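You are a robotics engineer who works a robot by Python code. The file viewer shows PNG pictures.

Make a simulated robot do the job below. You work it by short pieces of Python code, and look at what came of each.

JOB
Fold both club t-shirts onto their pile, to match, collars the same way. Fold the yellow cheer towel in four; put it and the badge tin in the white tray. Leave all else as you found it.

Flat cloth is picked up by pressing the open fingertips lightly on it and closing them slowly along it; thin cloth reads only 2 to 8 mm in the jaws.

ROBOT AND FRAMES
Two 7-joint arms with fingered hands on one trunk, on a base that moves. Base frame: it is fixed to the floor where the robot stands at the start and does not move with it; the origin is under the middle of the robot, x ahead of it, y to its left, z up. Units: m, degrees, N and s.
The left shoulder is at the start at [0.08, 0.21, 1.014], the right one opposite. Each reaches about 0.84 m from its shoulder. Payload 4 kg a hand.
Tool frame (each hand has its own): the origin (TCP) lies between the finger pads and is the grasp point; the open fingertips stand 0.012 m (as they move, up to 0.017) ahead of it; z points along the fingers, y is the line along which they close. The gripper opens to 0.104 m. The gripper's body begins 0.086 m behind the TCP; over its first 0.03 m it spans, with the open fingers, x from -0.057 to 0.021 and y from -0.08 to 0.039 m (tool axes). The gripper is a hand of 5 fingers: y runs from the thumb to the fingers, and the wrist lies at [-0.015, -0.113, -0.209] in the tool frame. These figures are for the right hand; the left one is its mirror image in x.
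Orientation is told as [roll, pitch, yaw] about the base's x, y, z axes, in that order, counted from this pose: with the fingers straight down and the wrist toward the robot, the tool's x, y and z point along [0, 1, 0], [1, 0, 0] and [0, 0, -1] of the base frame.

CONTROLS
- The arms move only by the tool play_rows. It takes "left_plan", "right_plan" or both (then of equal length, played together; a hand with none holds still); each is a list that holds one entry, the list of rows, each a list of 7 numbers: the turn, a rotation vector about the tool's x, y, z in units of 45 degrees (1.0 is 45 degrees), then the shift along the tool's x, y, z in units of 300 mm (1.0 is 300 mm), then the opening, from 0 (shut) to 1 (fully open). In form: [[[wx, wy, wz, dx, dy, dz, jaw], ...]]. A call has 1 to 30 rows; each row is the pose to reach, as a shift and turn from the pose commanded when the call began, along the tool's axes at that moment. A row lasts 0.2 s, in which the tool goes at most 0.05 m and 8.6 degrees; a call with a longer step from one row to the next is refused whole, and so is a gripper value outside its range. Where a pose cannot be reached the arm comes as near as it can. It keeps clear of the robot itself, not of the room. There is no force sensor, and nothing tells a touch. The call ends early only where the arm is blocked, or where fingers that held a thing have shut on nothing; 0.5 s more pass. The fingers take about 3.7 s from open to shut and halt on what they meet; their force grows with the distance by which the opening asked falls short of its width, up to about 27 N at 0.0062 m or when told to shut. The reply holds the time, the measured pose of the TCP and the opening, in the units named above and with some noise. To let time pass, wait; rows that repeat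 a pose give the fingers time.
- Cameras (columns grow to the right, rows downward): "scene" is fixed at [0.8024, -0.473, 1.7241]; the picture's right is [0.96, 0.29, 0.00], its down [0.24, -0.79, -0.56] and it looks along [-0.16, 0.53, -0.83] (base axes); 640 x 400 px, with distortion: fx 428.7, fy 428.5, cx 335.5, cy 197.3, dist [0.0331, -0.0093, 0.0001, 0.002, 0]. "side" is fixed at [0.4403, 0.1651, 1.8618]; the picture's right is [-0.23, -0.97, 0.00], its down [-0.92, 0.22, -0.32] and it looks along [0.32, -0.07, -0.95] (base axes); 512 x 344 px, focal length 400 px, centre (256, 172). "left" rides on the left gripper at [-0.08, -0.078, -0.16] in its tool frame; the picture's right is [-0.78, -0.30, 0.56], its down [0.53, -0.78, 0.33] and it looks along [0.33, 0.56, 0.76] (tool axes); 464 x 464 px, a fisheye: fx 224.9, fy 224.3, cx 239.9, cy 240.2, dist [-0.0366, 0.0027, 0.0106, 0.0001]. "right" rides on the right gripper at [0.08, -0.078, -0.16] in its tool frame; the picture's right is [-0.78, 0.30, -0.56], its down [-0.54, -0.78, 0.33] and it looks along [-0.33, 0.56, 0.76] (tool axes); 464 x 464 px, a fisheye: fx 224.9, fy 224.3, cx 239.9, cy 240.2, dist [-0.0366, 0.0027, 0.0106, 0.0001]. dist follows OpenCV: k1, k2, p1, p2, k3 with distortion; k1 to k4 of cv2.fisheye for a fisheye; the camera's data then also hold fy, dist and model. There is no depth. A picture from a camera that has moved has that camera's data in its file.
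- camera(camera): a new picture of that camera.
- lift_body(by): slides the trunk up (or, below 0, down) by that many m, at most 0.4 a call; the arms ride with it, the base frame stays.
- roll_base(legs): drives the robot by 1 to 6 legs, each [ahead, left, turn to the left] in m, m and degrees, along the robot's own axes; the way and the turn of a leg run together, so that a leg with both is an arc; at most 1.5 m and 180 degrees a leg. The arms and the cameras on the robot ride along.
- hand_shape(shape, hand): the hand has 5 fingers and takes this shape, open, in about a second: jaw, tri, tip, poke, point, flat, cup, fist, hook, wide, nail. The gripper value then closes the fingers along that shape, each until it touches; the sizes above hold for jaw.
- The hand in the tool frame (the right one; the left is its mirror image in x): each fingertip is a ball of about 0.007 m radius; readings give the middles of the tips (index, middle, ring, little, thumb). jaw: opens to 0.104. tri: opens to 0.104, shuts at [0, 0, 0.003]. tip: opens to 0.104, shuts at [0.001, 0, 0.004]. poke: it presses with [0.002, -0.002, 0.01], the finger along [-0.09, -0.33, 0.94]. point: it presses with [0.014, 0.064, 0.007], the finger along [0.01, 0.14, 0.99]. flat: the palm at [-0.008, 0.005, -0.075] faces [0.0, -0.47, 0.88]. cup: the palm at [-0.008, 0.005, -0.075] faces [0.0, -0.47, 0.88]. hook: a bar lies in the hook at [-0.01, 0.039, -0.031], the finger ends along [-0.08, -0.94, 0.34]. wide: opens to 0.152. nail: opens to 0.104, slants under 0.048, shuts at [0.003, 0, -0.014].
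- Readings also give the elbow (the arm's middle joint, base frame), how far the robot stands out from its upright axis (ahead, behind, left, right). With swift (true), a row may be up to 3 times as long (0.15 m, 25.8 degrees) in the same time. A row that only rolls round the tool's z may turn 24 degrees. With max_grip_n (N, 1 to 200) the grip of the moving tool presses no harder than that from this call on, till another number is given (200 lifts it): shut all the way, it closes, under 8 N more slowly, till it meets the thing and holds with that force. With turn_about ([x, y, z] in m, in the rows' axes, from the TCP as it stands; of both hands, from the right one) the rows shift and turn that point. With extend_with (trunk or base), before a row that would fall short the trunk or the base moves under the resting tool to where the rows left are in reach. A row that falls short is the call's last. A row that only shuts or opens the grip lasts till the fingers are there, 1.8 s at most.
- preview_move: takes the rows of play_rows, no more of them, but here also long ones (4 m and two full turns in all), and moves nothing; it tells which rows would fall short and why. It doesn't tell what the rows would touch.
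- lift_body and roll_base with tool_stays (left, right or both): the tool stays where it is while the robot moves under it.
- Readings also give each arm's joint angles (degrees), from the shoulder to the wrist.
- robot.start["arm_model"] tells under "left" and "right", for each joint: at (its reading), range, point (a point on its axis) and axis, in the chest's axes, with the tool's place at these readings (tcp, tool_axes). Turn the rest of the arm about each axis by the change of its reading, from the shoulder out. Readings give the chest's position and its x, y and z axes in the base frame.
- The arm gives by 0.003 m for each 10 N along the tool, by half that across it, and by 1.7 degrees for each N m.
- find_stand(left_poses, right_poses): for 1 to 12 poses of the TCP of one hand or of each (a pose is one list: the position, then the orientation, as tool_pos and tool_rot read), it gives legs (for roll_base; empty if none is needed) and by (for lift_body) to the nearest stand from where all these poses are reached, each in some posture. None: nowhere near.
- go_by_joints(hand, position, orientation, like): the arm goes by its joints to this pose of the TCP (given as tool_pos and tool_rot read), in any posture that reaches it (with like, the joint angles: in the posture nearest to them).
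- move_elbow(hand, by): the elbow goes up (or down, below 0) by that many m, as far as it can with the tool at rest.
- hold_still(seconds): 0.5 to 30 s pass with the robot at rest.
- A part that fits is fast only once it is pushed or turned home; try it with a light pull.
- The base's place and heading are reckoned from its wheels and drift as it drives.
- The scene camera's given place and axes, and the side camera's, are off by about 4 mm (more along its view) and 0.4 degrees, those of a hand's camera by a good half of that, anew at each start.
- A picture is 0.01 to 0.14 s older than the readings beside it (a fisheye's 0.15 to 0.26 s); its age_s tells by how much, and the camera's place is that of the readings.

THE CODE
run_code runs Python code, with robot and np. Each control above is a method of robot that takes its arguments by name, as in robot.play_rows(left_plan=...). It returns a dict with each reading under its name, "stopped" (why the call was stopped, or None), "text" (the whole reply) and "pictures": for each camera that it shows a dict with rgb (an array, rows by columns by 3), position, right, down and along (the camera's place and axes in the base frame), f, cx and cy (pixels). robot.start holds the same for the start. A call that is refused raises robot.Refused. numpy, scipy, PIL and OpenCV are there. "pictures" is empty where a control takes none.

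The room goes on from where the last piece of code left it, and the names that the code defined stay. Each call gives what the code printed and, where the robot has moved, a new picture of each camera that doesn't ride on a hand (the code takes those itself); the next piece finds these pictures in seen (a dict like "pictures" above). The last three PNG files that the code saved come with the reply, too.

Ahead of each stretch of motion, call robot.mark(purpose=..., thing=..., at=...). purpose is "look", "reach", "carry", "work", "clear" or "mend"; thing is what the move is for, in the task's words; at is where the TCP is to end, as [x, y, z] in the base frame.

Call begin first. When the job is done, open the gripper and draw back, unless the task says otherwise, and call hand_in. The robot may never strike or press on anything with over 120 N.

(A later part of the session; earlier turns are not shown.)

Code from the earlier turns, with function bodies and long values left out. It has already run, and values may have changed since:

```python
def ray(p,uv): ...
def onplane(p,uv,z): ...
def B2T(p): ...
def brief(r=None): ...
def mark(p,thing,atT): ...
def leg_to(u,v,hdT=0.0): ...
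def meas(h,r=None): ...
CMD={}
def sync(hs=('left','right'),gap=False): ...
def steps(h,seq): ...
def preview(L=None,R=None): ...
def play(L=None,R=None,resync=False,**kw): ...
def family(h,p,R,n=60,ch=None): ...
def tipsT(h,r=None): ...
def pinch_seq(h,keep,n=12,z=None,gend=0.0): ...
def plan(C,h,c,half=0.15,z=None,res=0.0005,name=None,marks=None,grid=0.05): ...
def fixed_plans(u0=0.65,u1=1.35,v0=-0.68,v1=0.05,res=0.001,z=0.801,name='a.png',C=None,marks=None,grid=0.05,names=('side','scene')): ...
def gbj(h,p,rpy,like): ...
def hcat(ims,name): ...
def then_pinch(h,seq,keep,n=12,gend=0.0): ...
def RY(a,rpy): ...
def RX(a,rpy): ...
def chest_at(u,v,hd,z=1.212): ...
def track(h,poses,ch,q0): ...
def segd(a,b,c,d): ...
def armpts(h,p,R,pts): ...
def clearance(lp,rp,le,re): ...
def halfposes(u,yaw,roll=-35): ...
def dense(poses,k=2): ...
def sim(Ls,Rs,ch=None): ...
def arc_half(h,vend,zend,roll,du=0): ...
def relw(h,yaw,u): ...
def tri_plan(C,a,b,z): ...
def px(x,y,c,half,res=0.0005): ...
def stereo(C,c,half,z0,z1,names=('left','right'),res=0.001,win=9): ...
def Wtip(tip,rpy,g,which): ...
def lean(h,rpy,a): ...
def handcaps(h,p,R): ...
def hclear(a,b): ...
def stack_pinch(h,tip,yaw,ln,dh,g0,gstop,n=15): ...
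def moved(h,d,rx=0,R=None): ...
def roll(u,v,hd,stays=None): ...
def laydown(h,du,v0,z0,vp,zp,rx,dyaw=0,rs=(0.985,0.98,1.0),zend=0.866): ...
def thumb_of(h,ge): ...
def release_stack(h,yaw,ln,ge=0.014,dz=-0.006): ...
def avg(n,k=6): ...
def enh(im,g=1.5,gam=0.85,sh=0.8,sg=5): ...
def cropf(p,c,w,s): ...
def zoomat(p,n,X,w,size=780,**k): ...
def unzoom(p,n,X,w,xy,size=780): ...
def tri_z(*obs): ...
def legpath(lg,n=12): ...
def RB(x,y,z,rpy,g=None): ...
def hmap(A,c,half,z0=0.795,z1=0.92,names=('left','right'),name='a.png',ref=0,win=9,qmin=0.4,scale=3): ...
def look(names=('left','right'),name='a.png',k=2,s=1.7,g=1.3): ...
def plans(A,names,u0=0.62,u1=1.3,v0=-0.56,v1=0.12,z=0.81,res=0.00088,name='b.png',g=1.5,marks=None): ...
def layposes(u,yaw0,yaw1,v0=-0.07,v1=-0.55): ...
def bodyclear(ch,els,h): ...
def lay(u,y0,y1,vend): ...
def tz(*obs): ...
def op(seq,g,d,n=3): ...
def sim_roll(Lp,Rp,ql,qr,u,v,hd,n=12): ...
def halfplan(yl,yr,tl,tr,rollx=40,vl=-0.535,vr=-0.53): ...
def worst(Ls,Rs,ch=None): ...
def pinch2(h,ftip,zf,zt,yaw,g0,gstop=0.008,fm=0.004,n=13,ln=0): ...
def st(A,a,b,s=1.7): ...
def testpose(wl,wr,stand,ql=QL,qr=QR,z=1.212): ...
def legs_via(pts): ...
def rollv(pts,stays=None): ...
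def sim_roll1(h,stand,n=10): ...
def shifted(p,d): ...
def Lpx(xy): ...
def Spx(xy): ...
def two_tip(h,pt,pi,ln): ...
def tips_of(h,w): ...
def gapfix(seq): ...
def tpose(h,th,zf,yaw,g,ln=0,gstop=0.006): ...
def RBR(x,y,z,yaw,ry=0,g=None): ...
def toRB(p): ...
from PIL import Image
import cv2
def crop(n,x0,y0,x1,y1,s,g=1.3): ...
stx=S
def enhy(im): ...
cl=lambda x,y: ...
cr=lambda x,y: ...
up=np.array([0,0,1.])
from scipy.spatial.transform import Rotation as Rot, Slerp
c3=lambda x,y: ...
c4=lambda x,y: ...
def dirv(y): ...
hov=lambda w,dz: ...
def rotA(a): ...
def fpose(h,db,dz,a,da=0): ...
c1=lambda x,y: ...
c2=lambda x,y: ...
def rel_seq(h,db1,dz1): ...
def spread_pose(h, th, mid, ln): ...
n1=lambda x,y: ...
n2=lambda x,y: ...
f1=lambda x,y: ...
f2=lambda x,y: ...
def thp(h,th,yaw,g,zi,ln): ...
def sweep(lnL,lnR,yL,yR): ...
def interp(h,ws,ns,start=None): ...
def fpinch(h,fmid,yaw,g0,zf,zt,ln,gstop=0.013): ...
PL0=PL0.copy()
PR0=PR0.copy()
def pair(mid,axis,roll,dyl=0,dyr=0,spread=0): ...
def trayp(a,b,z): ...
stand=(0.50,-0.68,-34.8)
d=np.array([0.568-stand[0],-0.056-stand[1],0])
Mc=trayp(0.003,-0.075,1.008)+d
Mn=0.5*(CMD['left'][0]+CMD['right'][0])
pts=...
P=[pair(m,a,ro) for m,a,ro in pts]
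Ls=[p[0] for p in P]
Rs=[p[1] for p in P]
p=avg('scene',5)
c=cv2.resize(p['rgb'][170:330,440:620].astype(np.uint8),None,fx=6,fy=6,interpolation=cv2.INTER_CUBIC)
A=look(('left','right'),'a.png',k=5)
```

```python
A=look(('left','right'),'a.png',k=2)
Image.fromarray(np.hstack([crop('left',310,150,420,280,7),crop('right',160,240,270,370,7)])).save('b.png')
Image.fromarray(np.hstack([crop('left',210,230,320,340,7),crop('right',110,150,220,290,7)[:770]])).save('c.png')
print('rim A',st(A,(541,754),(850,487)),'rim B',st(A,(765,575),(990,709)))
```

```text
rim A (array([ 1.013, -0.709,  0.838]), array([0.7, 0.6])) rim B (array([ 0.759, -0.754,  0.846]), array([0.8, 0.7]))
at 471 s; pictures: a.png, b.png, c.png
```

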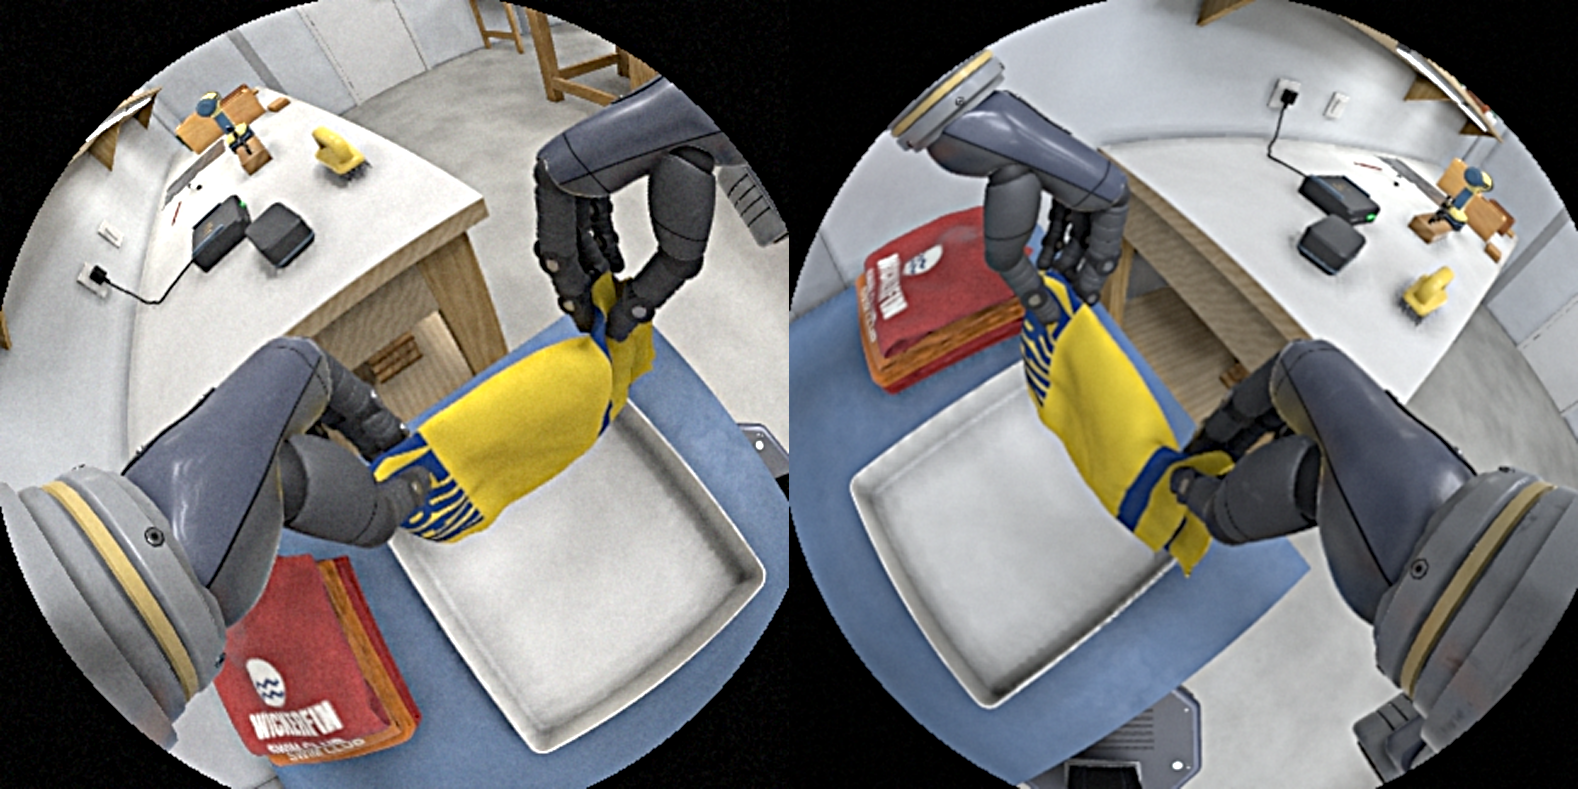

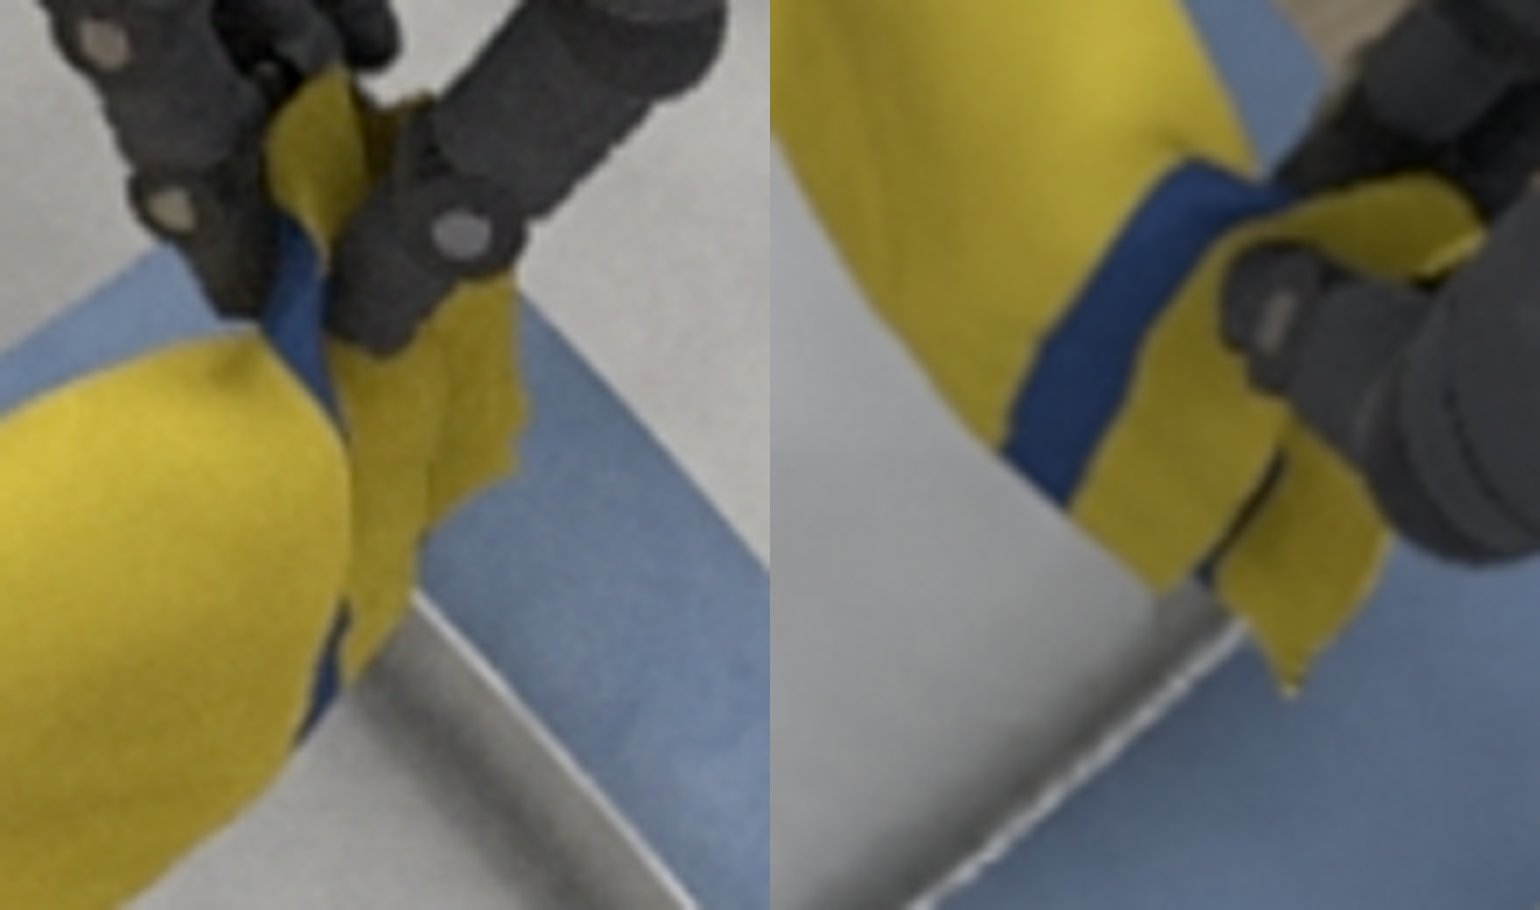

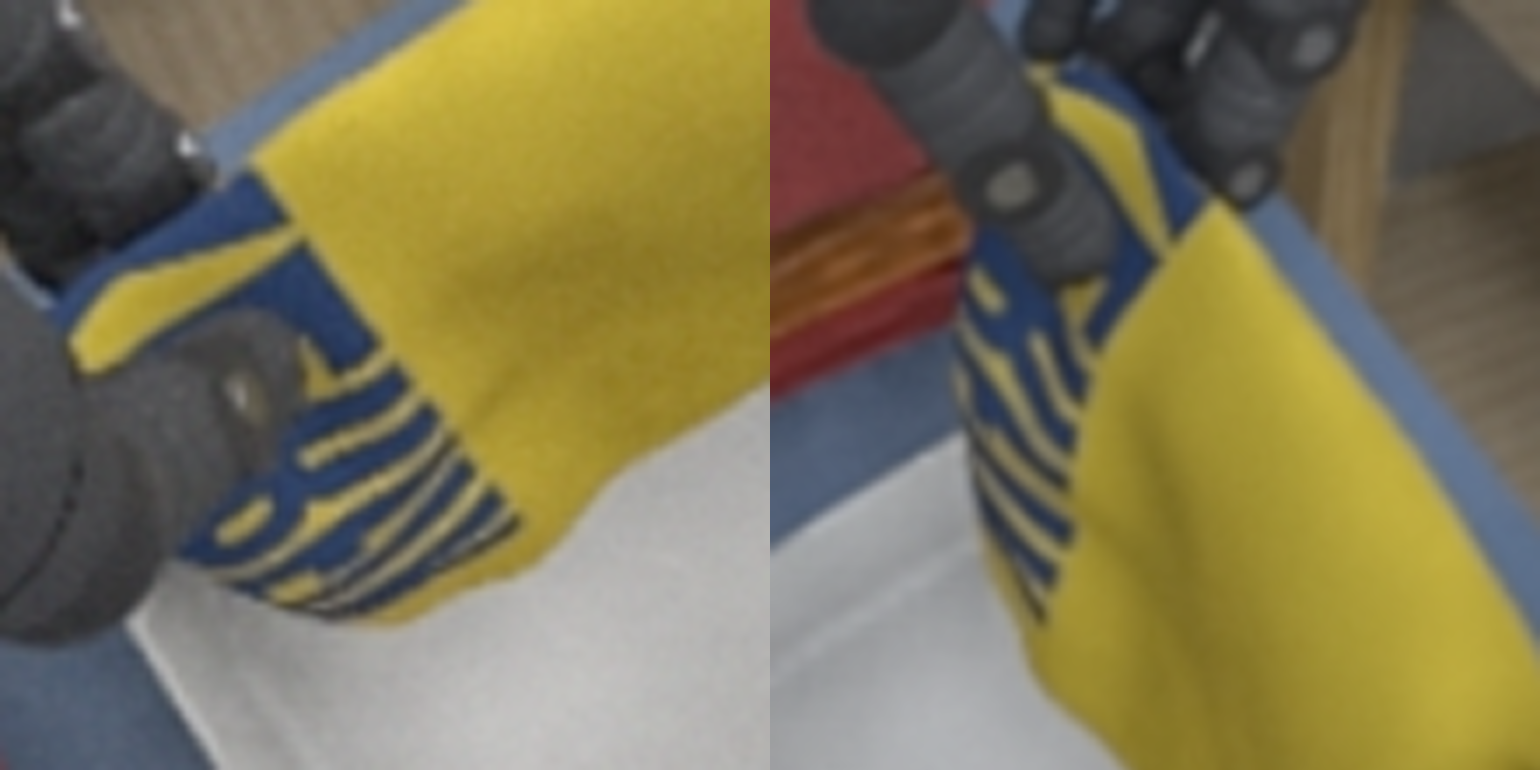

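```python
TC=np.array([0.907,-0.8805]); TA=8.3
def totray(p):
    t=np.radians(TA); d=np.array(p[:2])-TC
    return np.round([d[0]*np.cos(t)+d[1]*np.sin(t),-d[0]*np.sin(t)+d[1]*np.cos(t),p[2]],3)
n1=lambda x,y:(310+x/7,150+y/7); n2=lambda x,y:(160+(x-770)/7,240+y/7)
f1=lambda x,y:(210+x/7,230+y/7); f2=lambda x,y:(110+(x-770)/7,150+y/7)
for nm,a,b in (('stripe far bottom',n1(297,752),n2(1003,452)),('stripe near bottom',n1(345,690),n2(1068,515)),('L1 corner',n1(415,595),n2(1160,597)),('fan corner',n1(520,470),n2(1290,697)),('top near corner',n1(340,68),n2(1480,225)),
               ('N bottom',f1(523,522),f2(1045,628)),('K top',f1(248,162),f2(1215,200))):
    p,e=stx(a,b); print(nm,totray(p),e)
print('hands',totray(meas('left')[0]),totray(meas('right')[0]))
# far bottom corner from left camera on z=0.90
C=A['left']
for z in (0.89,0.90,0.91): print(z,totray(B2T(onplane(C,np.array(f1(385,628)),z))) if False else '')
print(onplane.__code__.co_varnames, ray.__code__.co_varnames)
```

```text
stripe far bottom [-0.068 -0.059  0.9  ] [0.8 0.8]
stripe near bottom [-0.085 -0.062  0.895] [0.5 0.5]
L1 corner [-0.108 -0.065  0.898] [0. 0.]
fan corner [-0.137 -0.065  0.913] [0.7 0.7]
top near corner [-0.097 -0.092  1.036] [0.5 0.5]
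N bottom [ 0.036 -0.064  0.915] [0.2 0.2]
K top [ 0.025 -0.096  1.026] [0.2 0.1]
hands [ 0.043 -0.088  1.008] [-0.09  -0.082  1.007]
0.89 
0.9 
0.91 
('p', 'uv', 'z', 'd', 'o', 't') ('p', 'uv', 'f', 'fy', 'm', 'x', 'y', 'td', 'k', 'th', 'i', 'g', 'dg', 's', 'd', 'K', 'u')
at 471 s; pictures: none, as the robot has not moved
```

```python
sync()
Mid0=0.5*(PL0+PR0)
def pair2(a,b,z,ro,dyl=0,dlean=0):
    wl,wr=pair(trayp(a,b,z),TA,ro,dyl,0)
    t=np.radians(TA); bb=np.array([-np.sin(t),np.cos(t),0])
    wl=(wl[0],Rot.from_rotvec(bb*np.radians(-dlean)).as_matrix()@wl[1],0.0)
    return wl,wr
print(np.round(CMD['left'][0],4),np.round(pair2(-0.0235,-0.085,1.008,28)[0][0],4))
st1=[(-0.020,-0.085,1.006,27,-1,0.3),(-0.014,-0.087,1.003,25,-2,0.7),(-0.007,-0.089,0.998,23,-3.5,1.2),(-0.002,-0.091,0.993,21,-5,1.7),(0.0005,-0.092,0.989,19.5,-6,2),(0.001,-0.093,0.986,18.5,-6.5,2.2)]
P=[pair2(*x) for x in st1]; Ls=[p[0] for p in P]; Rs=[p[1] for p in P]
st2=[(0.001,-0.094,0.975,17,-7.5,2.6),(0.001,-0.095,0.960,14,-8.5,3),(0.001,-0.096,0.945,10,-9.5,3.5),(0.001,-0.095,0.932,6,-10.5,4),(0.001,-0.089,0.921,4,-11.5,4.5),(0.001,-0.078,0.910,3,-12,5),
     (0.001,-0.065,0.899,3,-12,5),(0.001,-0.051,0.886,4,-12,5),(0.001,-0.037,0.872,6,-12,5),(0.001,-0.024,0.858,8,-12,5),(0.001,-0.013,0.845,10,-12,5),(0.001,-0.005,0.835,12,-12,5),(0.001,0.0,0.828,13,-12,5),(0.001,0.002,0.825,14,-12,5)]
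P2=[pair2(*x) for x in st2]; L2=[p[0] for p in P2]; R2=[p[1] for p in P2]
print(preview(Ls+L2,Rs+R2)[:30]); sim(Ls+L2,Rs+R2)
def handpts(h,w,g=0.006):
    s=1 if h=='right' else -1
    e=g/2
    pts=[((-0.042,0.01+e,-0.012),0.007),((-0.046,0.028+e,-0.028),0.009),((-0.048,0.040+e*0.6,-0.05),0.010),((-0.048,0.03,-0.09),0.012),((0,-0.008-e,0.003),0.007),((0,-0.026-e*0.8,-0.018),0.010),((0,-0.04-e*0.35,-0.055),0.013),((0.0,-0.04,-0.1),0.02),((-0.04,-0.05,-0.115),0.02)]
    return [(totray(w[0]+w[1]@(np.array(p)*[s,1,1])),r) for p,r in pts]
for h,w in (('left',L2[-1]),('right',R2[-1])):
    print(h,[(np.round(abs(p[0])+r,3),np.round(p[2]-r,3)) for p,r in handpts(h,w)])
mark('carry','yellow cheer towel',L2[-1][0])
play(Ls,Rs); brief()
A=look(('left','right'),'a.png',k=2)
plans(A,('left','right'),0.72,1.10,-1.10,-0.68,0.865,0.00055,'b.png',1.0,marks=None)
```

```text
[ 0.962  -0.9611  1.0078] [ 0.9621 -0.9599  1.008 ]
every row is in reach
left fin
left err 0.0003 margin 40 lowest elbow [ 0.9  -0.48  1.04] end q [ 49.  56. -86.  71.  97. -59. -59.] elb [ 0.9  -0.48  1.04]
right err 0.0003 margin 5 lowest elbow [ 0.45 -0.95  0.92] end q [  2.  11. -64.  99. -34. -82.  81.] elb [ 0.45 -0.95  0.92]
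clear 0.064
left [(np.float64(0.11), np.float64(0.827)), (np.float64(0.111), np.float64(0.843)), (np.float64(0.112), np.float64(0.865)), (np.float64(0.125), np.float64(0.901)), (np.float64(0.078), np.float64(0.814)), (np.float64(0.091), np.float64(0.829)), (np.float64(0.105), np.float64(0.861)), (np.float64(0.118), np.float64(0.899)), (np.float64(0.16), np.float64(0.908))]
right [(np.float64(0.104), np.float64(0.823)), (np.float64(0.105), np.float64(0.839)), (np.float64(0.109), np.float64(0.86)), (np.float64(0.127), np.float64(0.895)), (np.float64(0.077), np.float64(0.813)), (np.float64(0.094), np.float64(0.827)), (np.float64(0.114), np.float64(0.858)), (np.float64(0.132), np.float64(0.894)), (np.float64(0.174), np.float64(0.898))]
left T [ 0.9886 -0.9615  0.9864] rpyT [ -8.8  -3.9 -98.6] gap 0.0054 q [31.4, 77.7, -77.0, 66.8, 101.9, -65.6, -32.3] elb [ 0.96 -0.56  1.14]
right T [ 0.8562 -0.9778  0.986 ] rpyT [ 14.9  -6.3 -52.4] gap 0.0059 q [3.8, 33.7, -45.6, 113.2, -6.8, -103.0, 61.9] elb [ 0.53 -1.01  0.95]
base T [ 0.478 -0.682] -35.4 chest z 1.2114 clock 472.8 stopped None
at 473 s; pictures: scene, side, a.png, b.png
```

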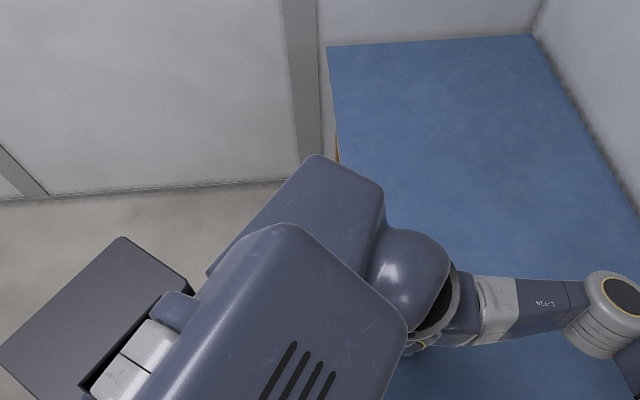

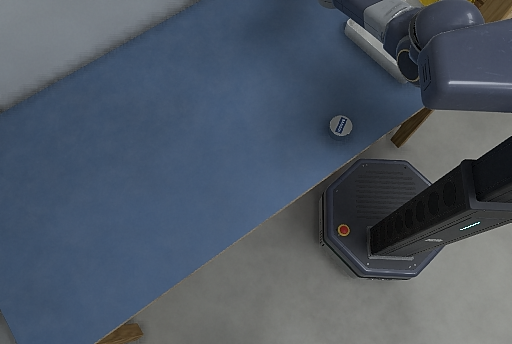

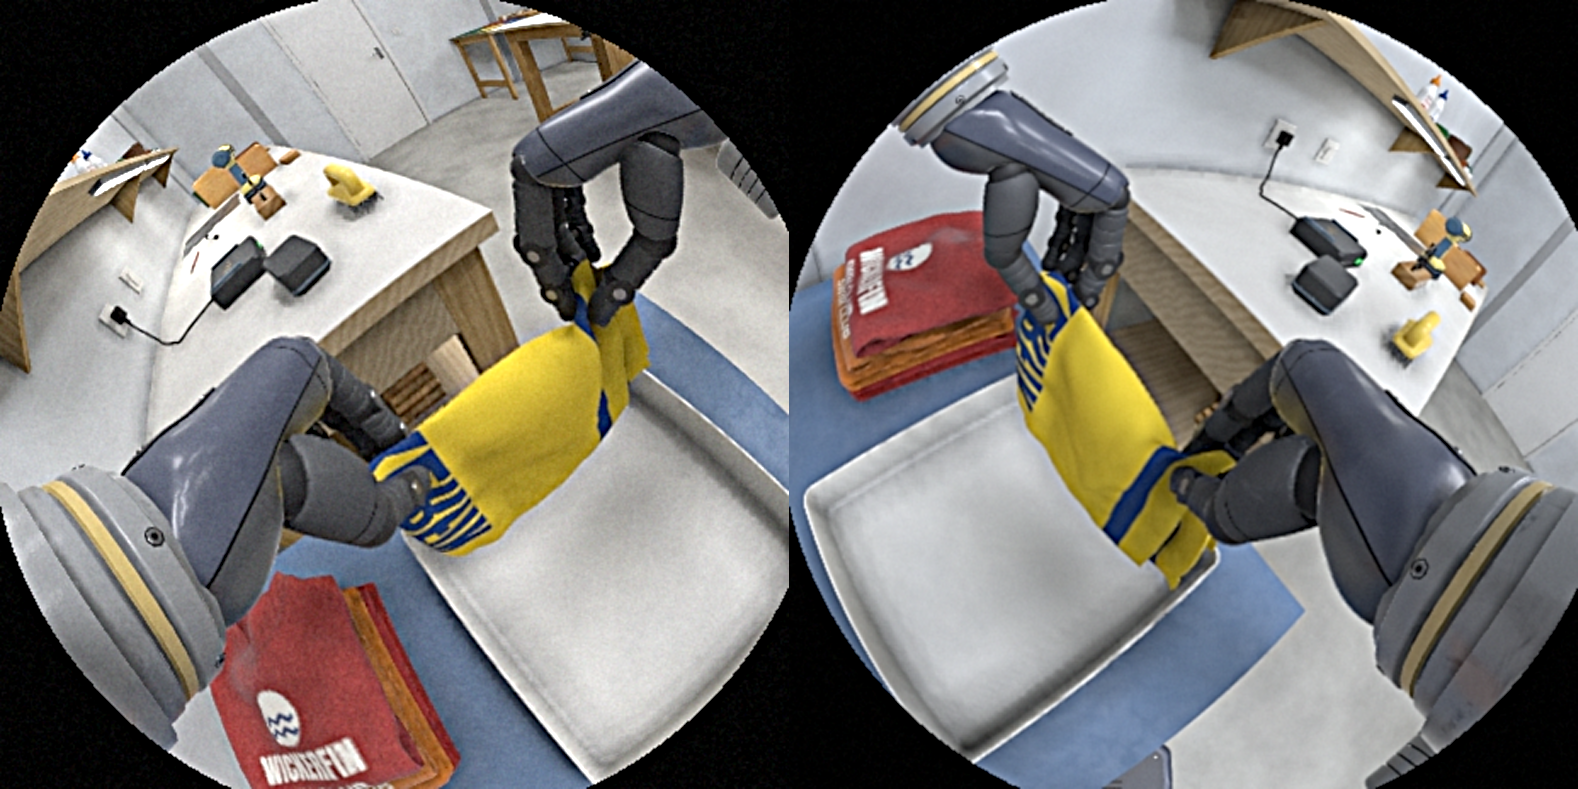

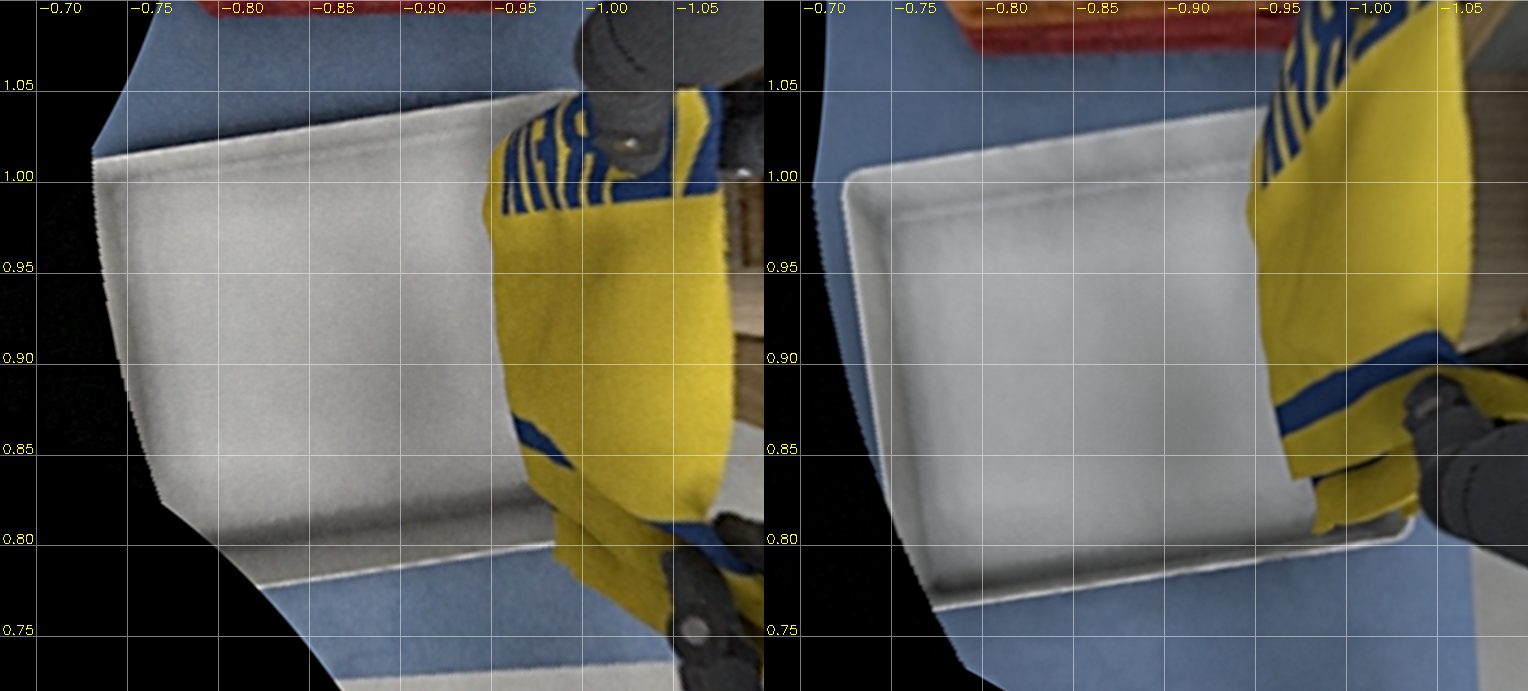

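```python
aa=[0.003,0.005,0.005,0.005,0.005,0.005,0.004,0.004,0.003,0.003,0.002,0.002,0.002,0.002]
P2=[pair2(a,*x[1:]) for a,x in zip(aa,st2)]; L2=[p[0] for p in P2]; R2=[p[1] for p in P2]
print(preview(L2,R2)[:30])
play(L2,R2); brief()
print(tipsT('left').round(4)); print(tipsT('right').round(4))
A=look(('left','right'),'a.png',k=3)
plans(A,('left','right'),0.72,1.10,-1.10,-0.68,0.815,0.00055,'b.png',1.0,marks=None)
```

```text
every row is in reach
left fin
left T [ 0.9757 -0.8677  0.825 ] rpyT [  -6.    -7.5 -104.5] gap 0.0054 q [49.3, 55.4, -85.3, 71.3, 96.5, -59.9, -58.7] elb [ 0.9  -0.48  1.04]
right T [ 0.844  -0.8836  0.8254] rpyT [ 12.5 -10.2 -52. ] gap 0.0057 q [0.1, 11.3, -62.0, 98.1, -34.1, -82.4, 81.4] elb [ 0.45 -0.94  0.92]
base T [ 0.478 -0.682] -35.4 chest z 1.2117 clock 476.6 stopped None
[[ 0.9708 -0.8801  0.8236]
 [ 0.9833 -0.8803  0.8208]
 [ 1.0017 -0.8787  0.8225]
 [ 1.0176 -0.8831  0.8327]
 [ 0.9755 -0.8646  0.8244]]
[[ 0.8536 -0.8931  0.8237]
 [ 0.8408 -0.8975  0.8212]
 [ 0.8239 -0.9021  0.8214]
 [ 0.8122 -0.9173  0.8291]
 [ 0.8445 -0.8802  0.8257]]
at 477 s; pictures: scene, side, a.png, b.png
```

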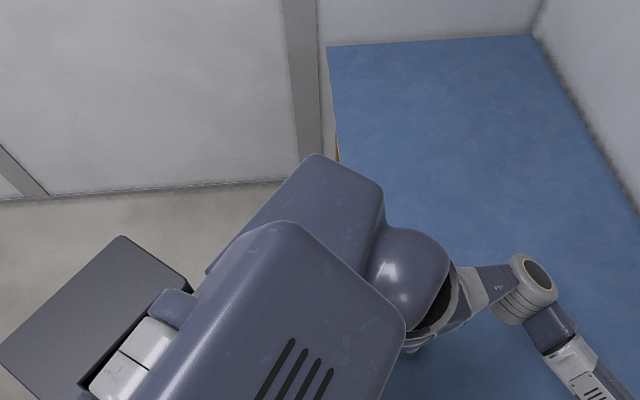

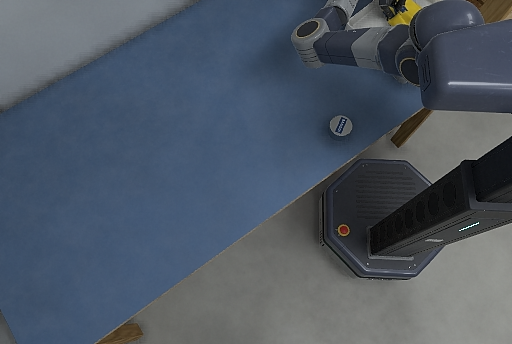

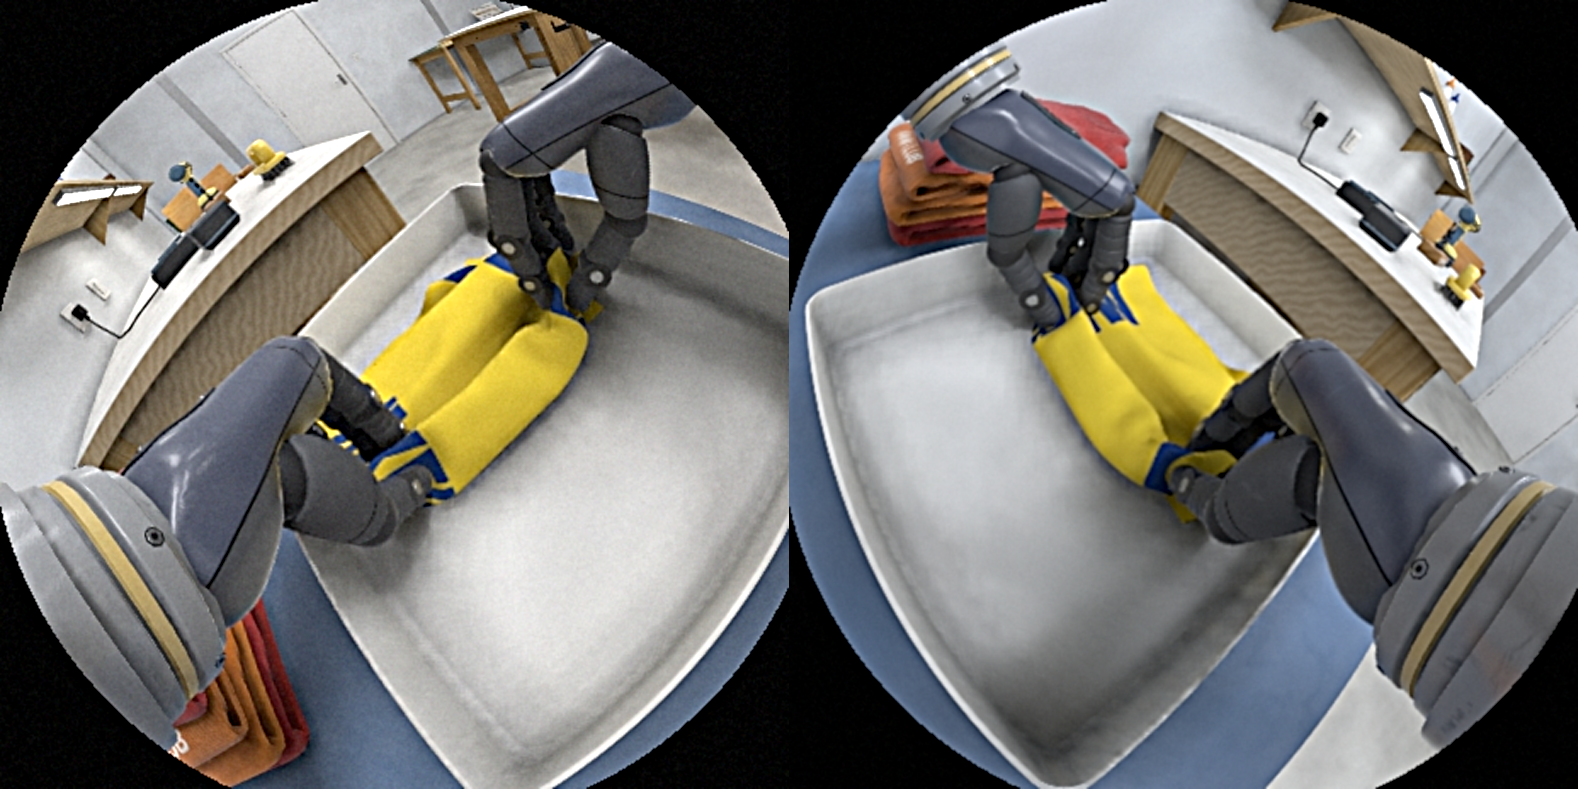

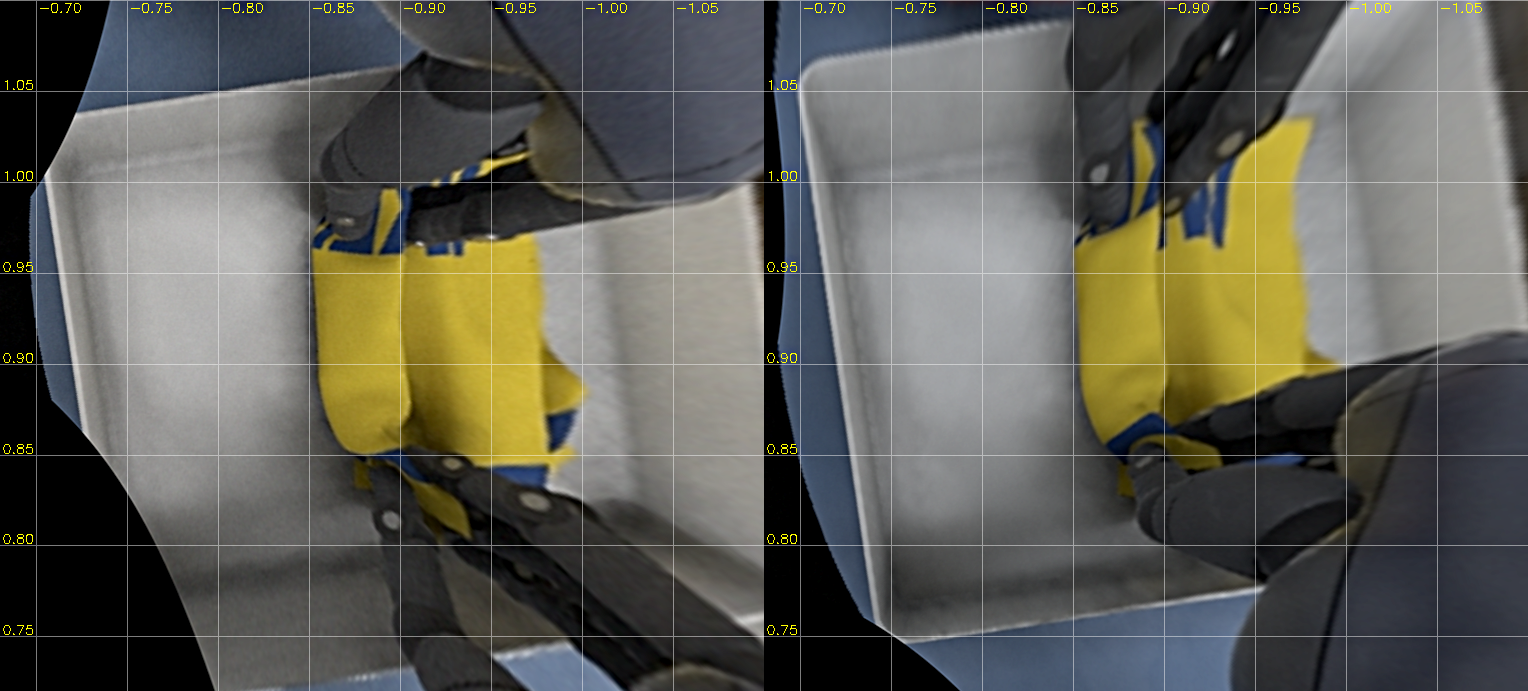

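```python
t=np.radians(TA); ta=np.array([np.cos(t),np.sin(t),0]); tb=np.array([-np.sin(t),np.cos(t),0])
pl,Rl,_=CMD['left']; pr,Rr,_=CMD['right']
Ls=[];Rs=[]
gs=[0.014,0.019,0.025,0.030,0.036,0.041,0.047,0.052,0.052]
for i,g in enumerate(gs):
    f=(i+0.5)/(len(gs)-0.5)
    Ls.append((pl+tb*0.024*f-ta*0.003*f+up*0.004*f,Rl,g)); Rs.append((pr+tb*0.024*f+ta*0.006*f+up*0.004*f,Rr,g))
for h,w in (('left',Ls[-1]),('right',Rs[-1])):
    print(h,[(float(np.round(abs(p[0])+r,3)),float(np.round(p[1]+r,3)),float(np.round(p[2]-r,3))) for p,r in handpts(h,w,0.052)])
print(preview(Ls,Rs)[:30])
mark('clear','yellow cheer towel',Ls[-1][0]+up*0.1)
play(Ls,Rs); brief()
A=look(('left','right'),'a.png',k=3)
plans(A,('left','right'),0.72,1.10,-1.10,-0.68,0.815,0.00055,'b.png',1.0,marks=None)
```

```text
left [(0.099, -0.017, 0.834), (0.1, -0.032, 0.85), (0.105, -0.032, 0.87), (0.123, -0.003, 0.905), (0.085, 0.062, 0.815), (0.096, 0.079, 0.831), (0.106, 0.086, 0.864), (0.116, 0.089, 0.903), (0.158, 0.083, 0.912)]
right [(0.086, -0.017, 0.831), (0.087, -0.032, 0.847), (0.095, -0.033, 0.867), (0.12, -0.007, 0.899), (0.081, 0.063, 0.813), (0.096, 0.078, 0.828), (0.111, 0.085, 0.86), (0.125, 0.086, 0.898), (0.167, 0.074, 0.902)]
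every row is in reach
left fin
left T [ 0.9694 -0.8452  0.829 ] rpyT [  -6.    -7.5 -104.5] gap 0.0516 q [54.7, 55.2, -87.4, 75.9, 96.2, -60.8, -58.4] elb [ 0.89 -0.46  1.04]
right T [ 0.8462 -0.8594  0.8291] rpyT [ 12.4 -10.2 -51.9] gap 0.0478 q [-4.9, 15.9, -64.1, 96.5, -32.0, -87.7, 86.7] elb [ 0.48 -0.95  0.92]
base T [ 0.478 -0.682] -35.4 chest z 1.2117 clock 480.6 stopped None
at 481 s; pictures: scene, side, a.png, b.png
```

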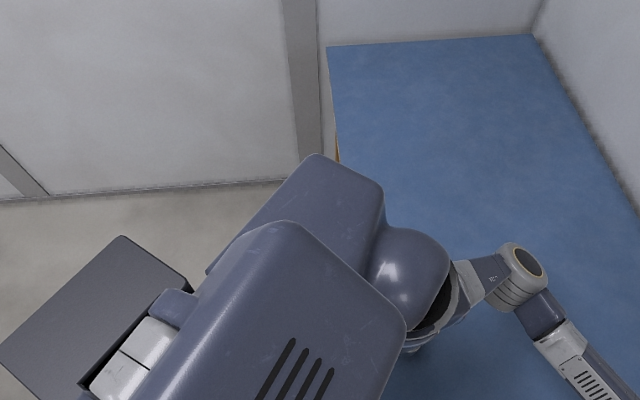

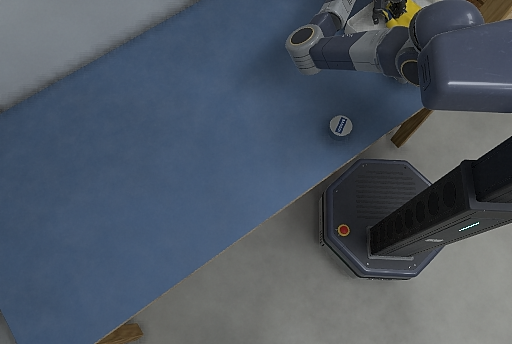

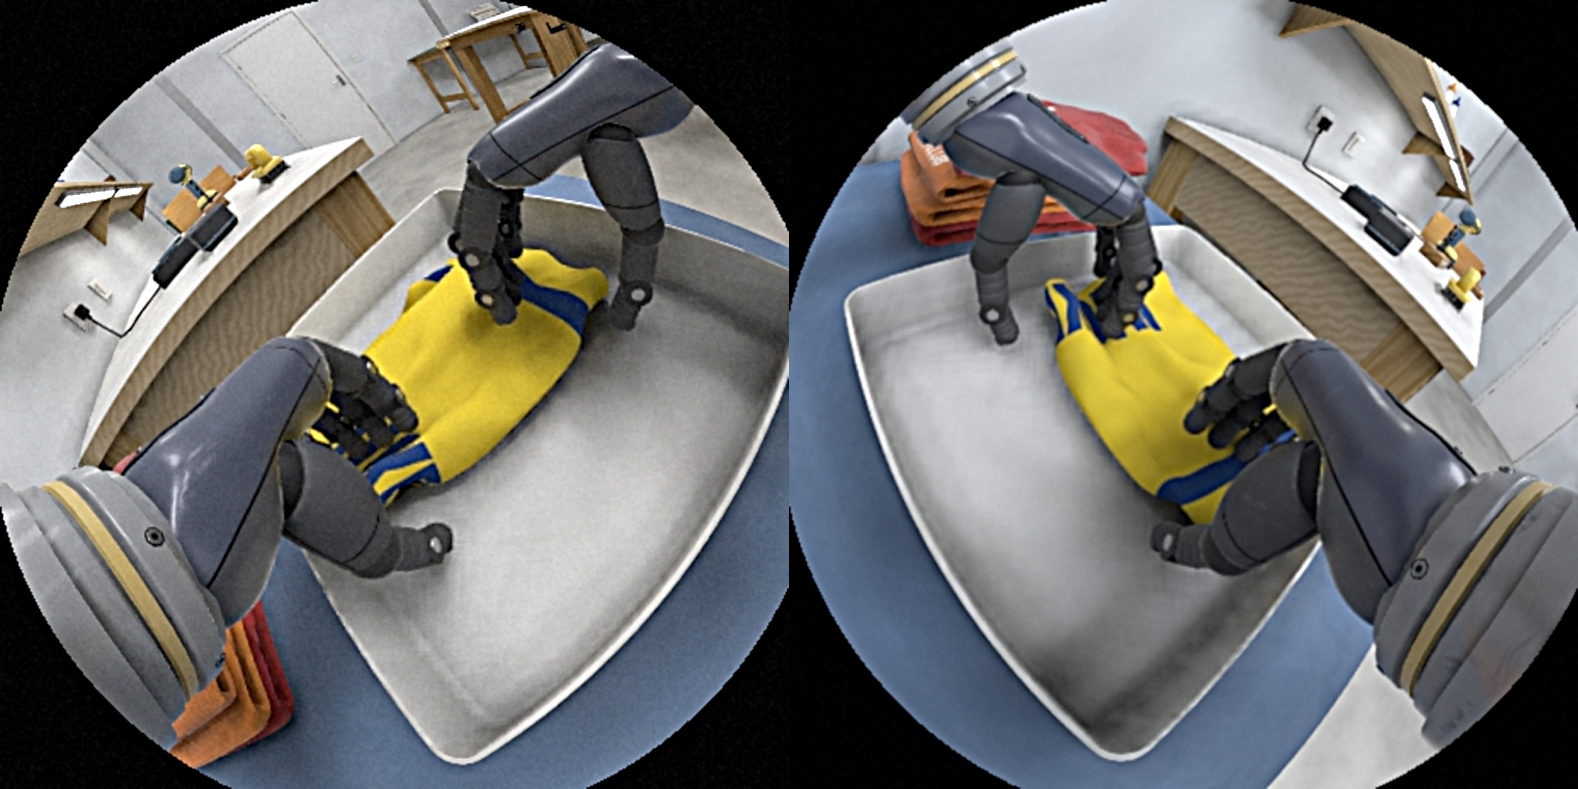

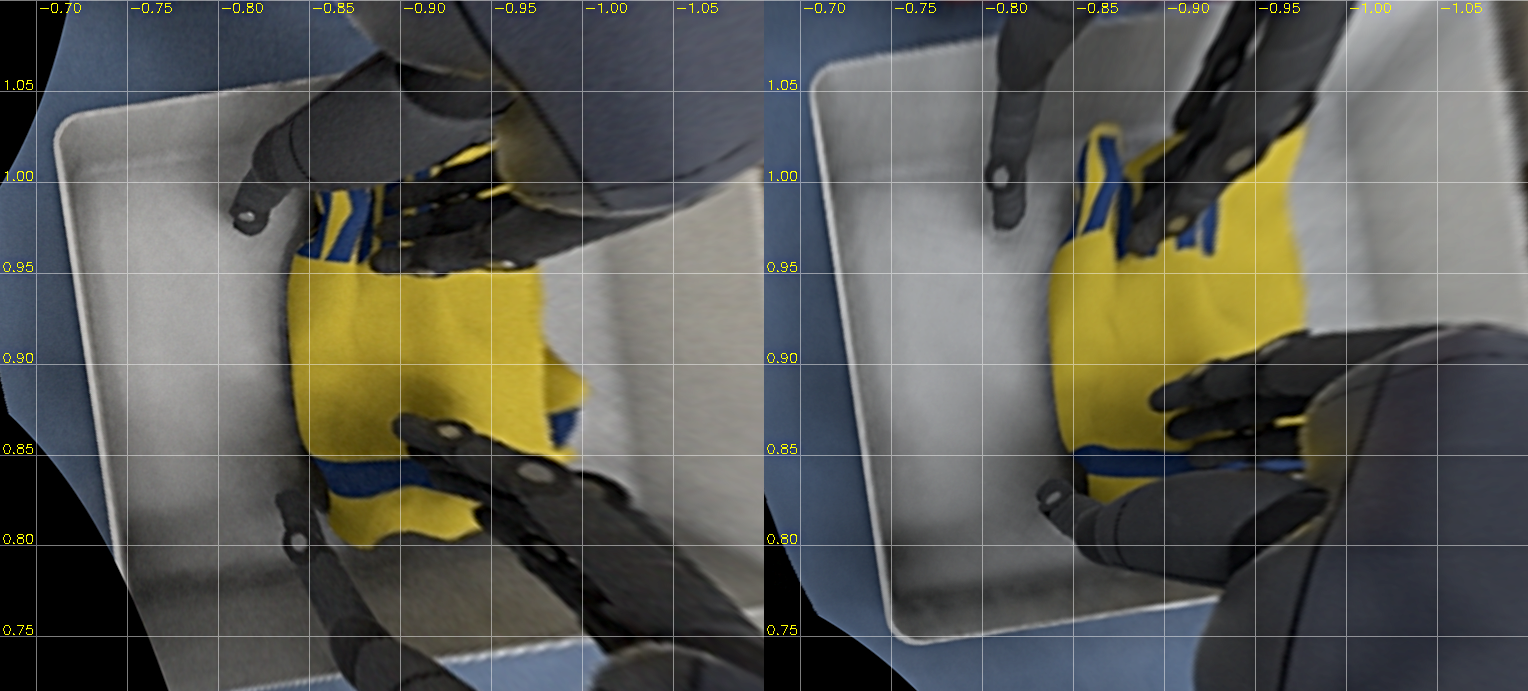

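```python
A=look(('left','right'),'a.png',k=8)
Image.fromarray(np.hstack([crop('left',180,220,290,330,8),crop('right',125,140,235,250,8)])).save('b.png')
```

```text
at 481 s; pictures: a.png, b.png
```

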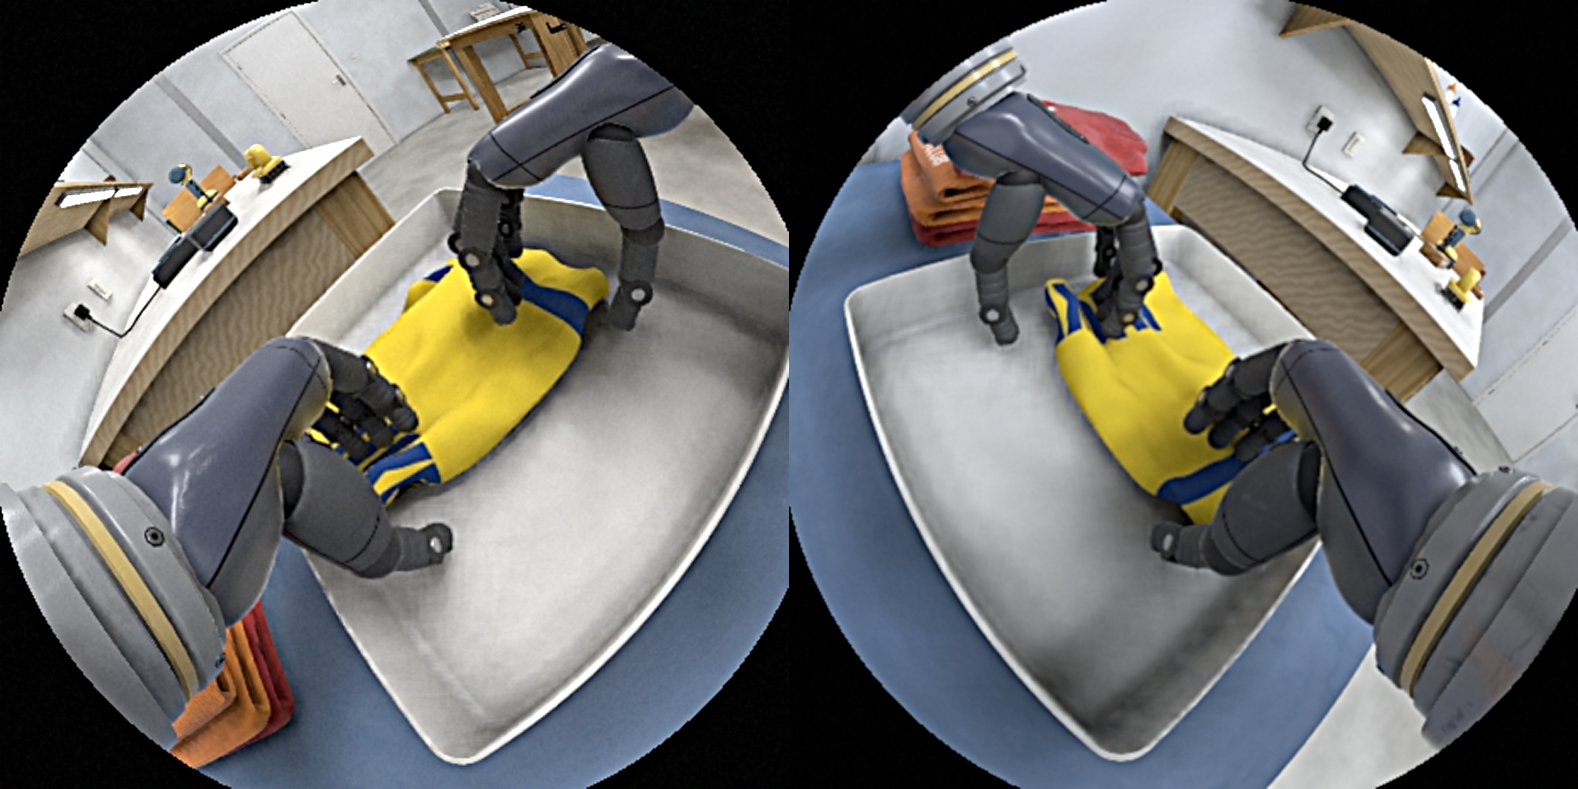

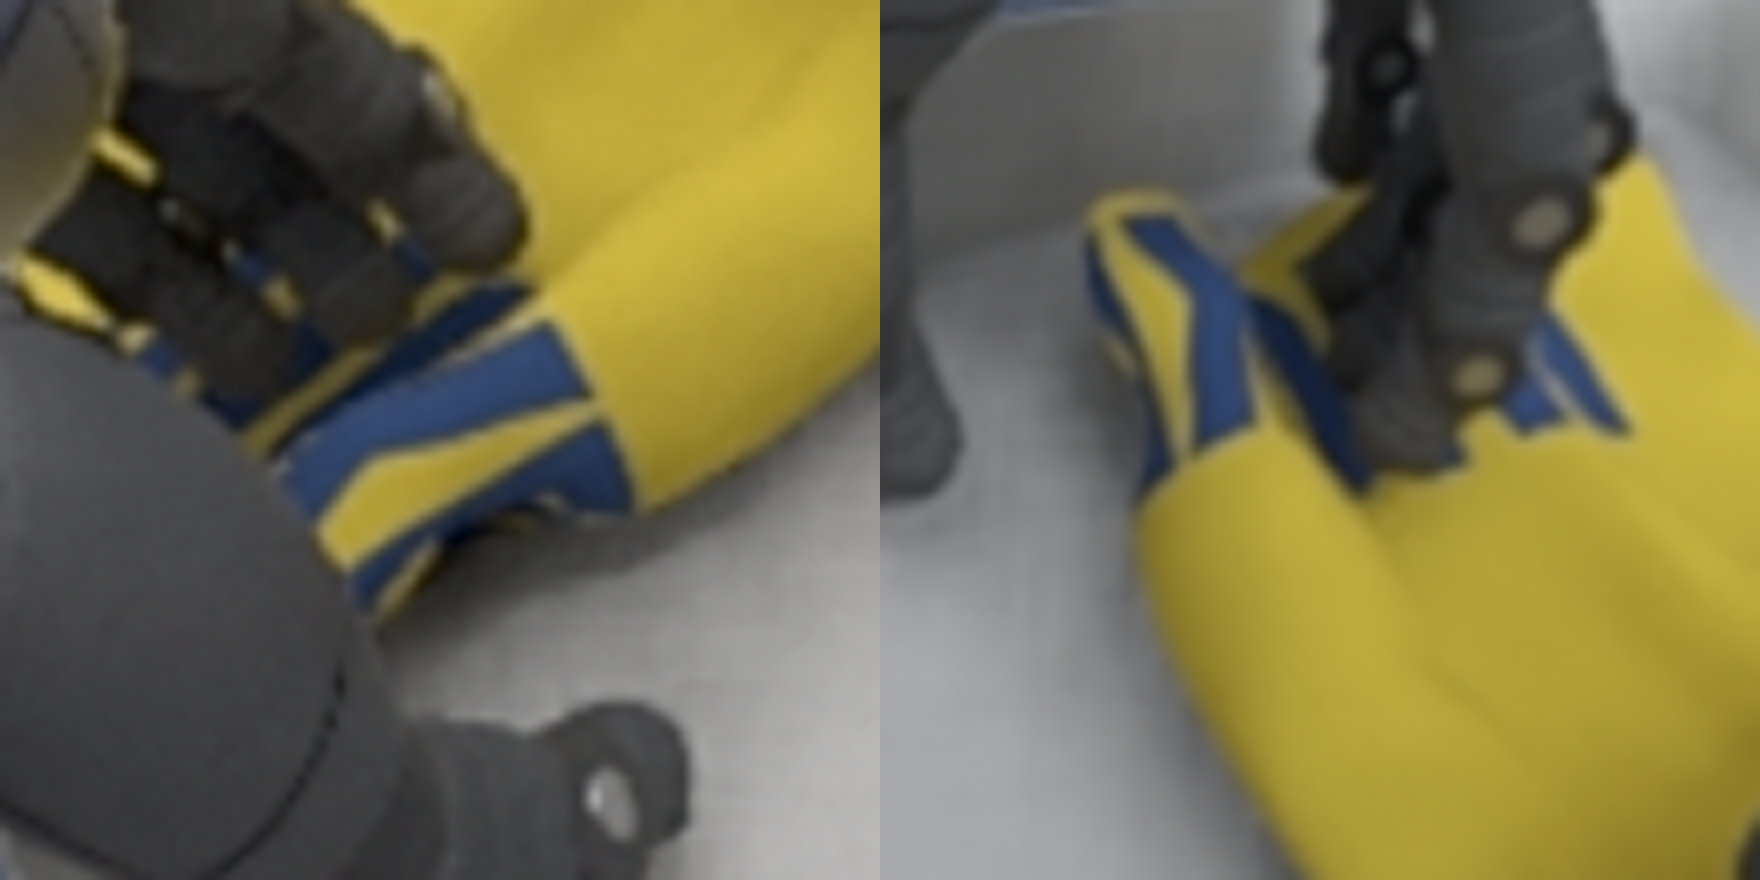

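```python
f1=lambda x,y:(180+x/8,220+y/8); f2=lambda x,y:(125+(x-880)/8,140+y/8)
for nm,a,b in (('K foot inner',f1(552,320),f2(1257,425)),('K foot outer',f1(592,400),f2(1193,455)),('K knee',f1(370,455),f2(1190,300)),('next foot',f1(635,512),f2(1143,497)),('C foot',f1(535,292),f2(1367,492))):
    p,e=stx(a,b); print(nm,totray(p),e)
print([totray(p) for p in tipsT('left')])
```

```text
K foot inner [0.049 0.024 0.839] [0.5 0.4]
K foot outer [0.053 0.029 0.833] [0.5 0.4]
K knee [0.073 0.019 0.84 ] [1.  0.8]
next foot [0.058 0.031 0.819] [1.4 1.2]
C foot [ 0.048 -0.     0.817] [0.6 0.5]
[array([ 0.048, -0.002,  0.83 ]), array([ 0.064, -0.01 ,  0.828]), array([ 0.079, -0.015,  0.83 ]), array([ 0.095, -0.022,  0.841]), array([0.079, 0.057, 0.821])]
at 481 s; pictures: none, as the robot has not moved
```

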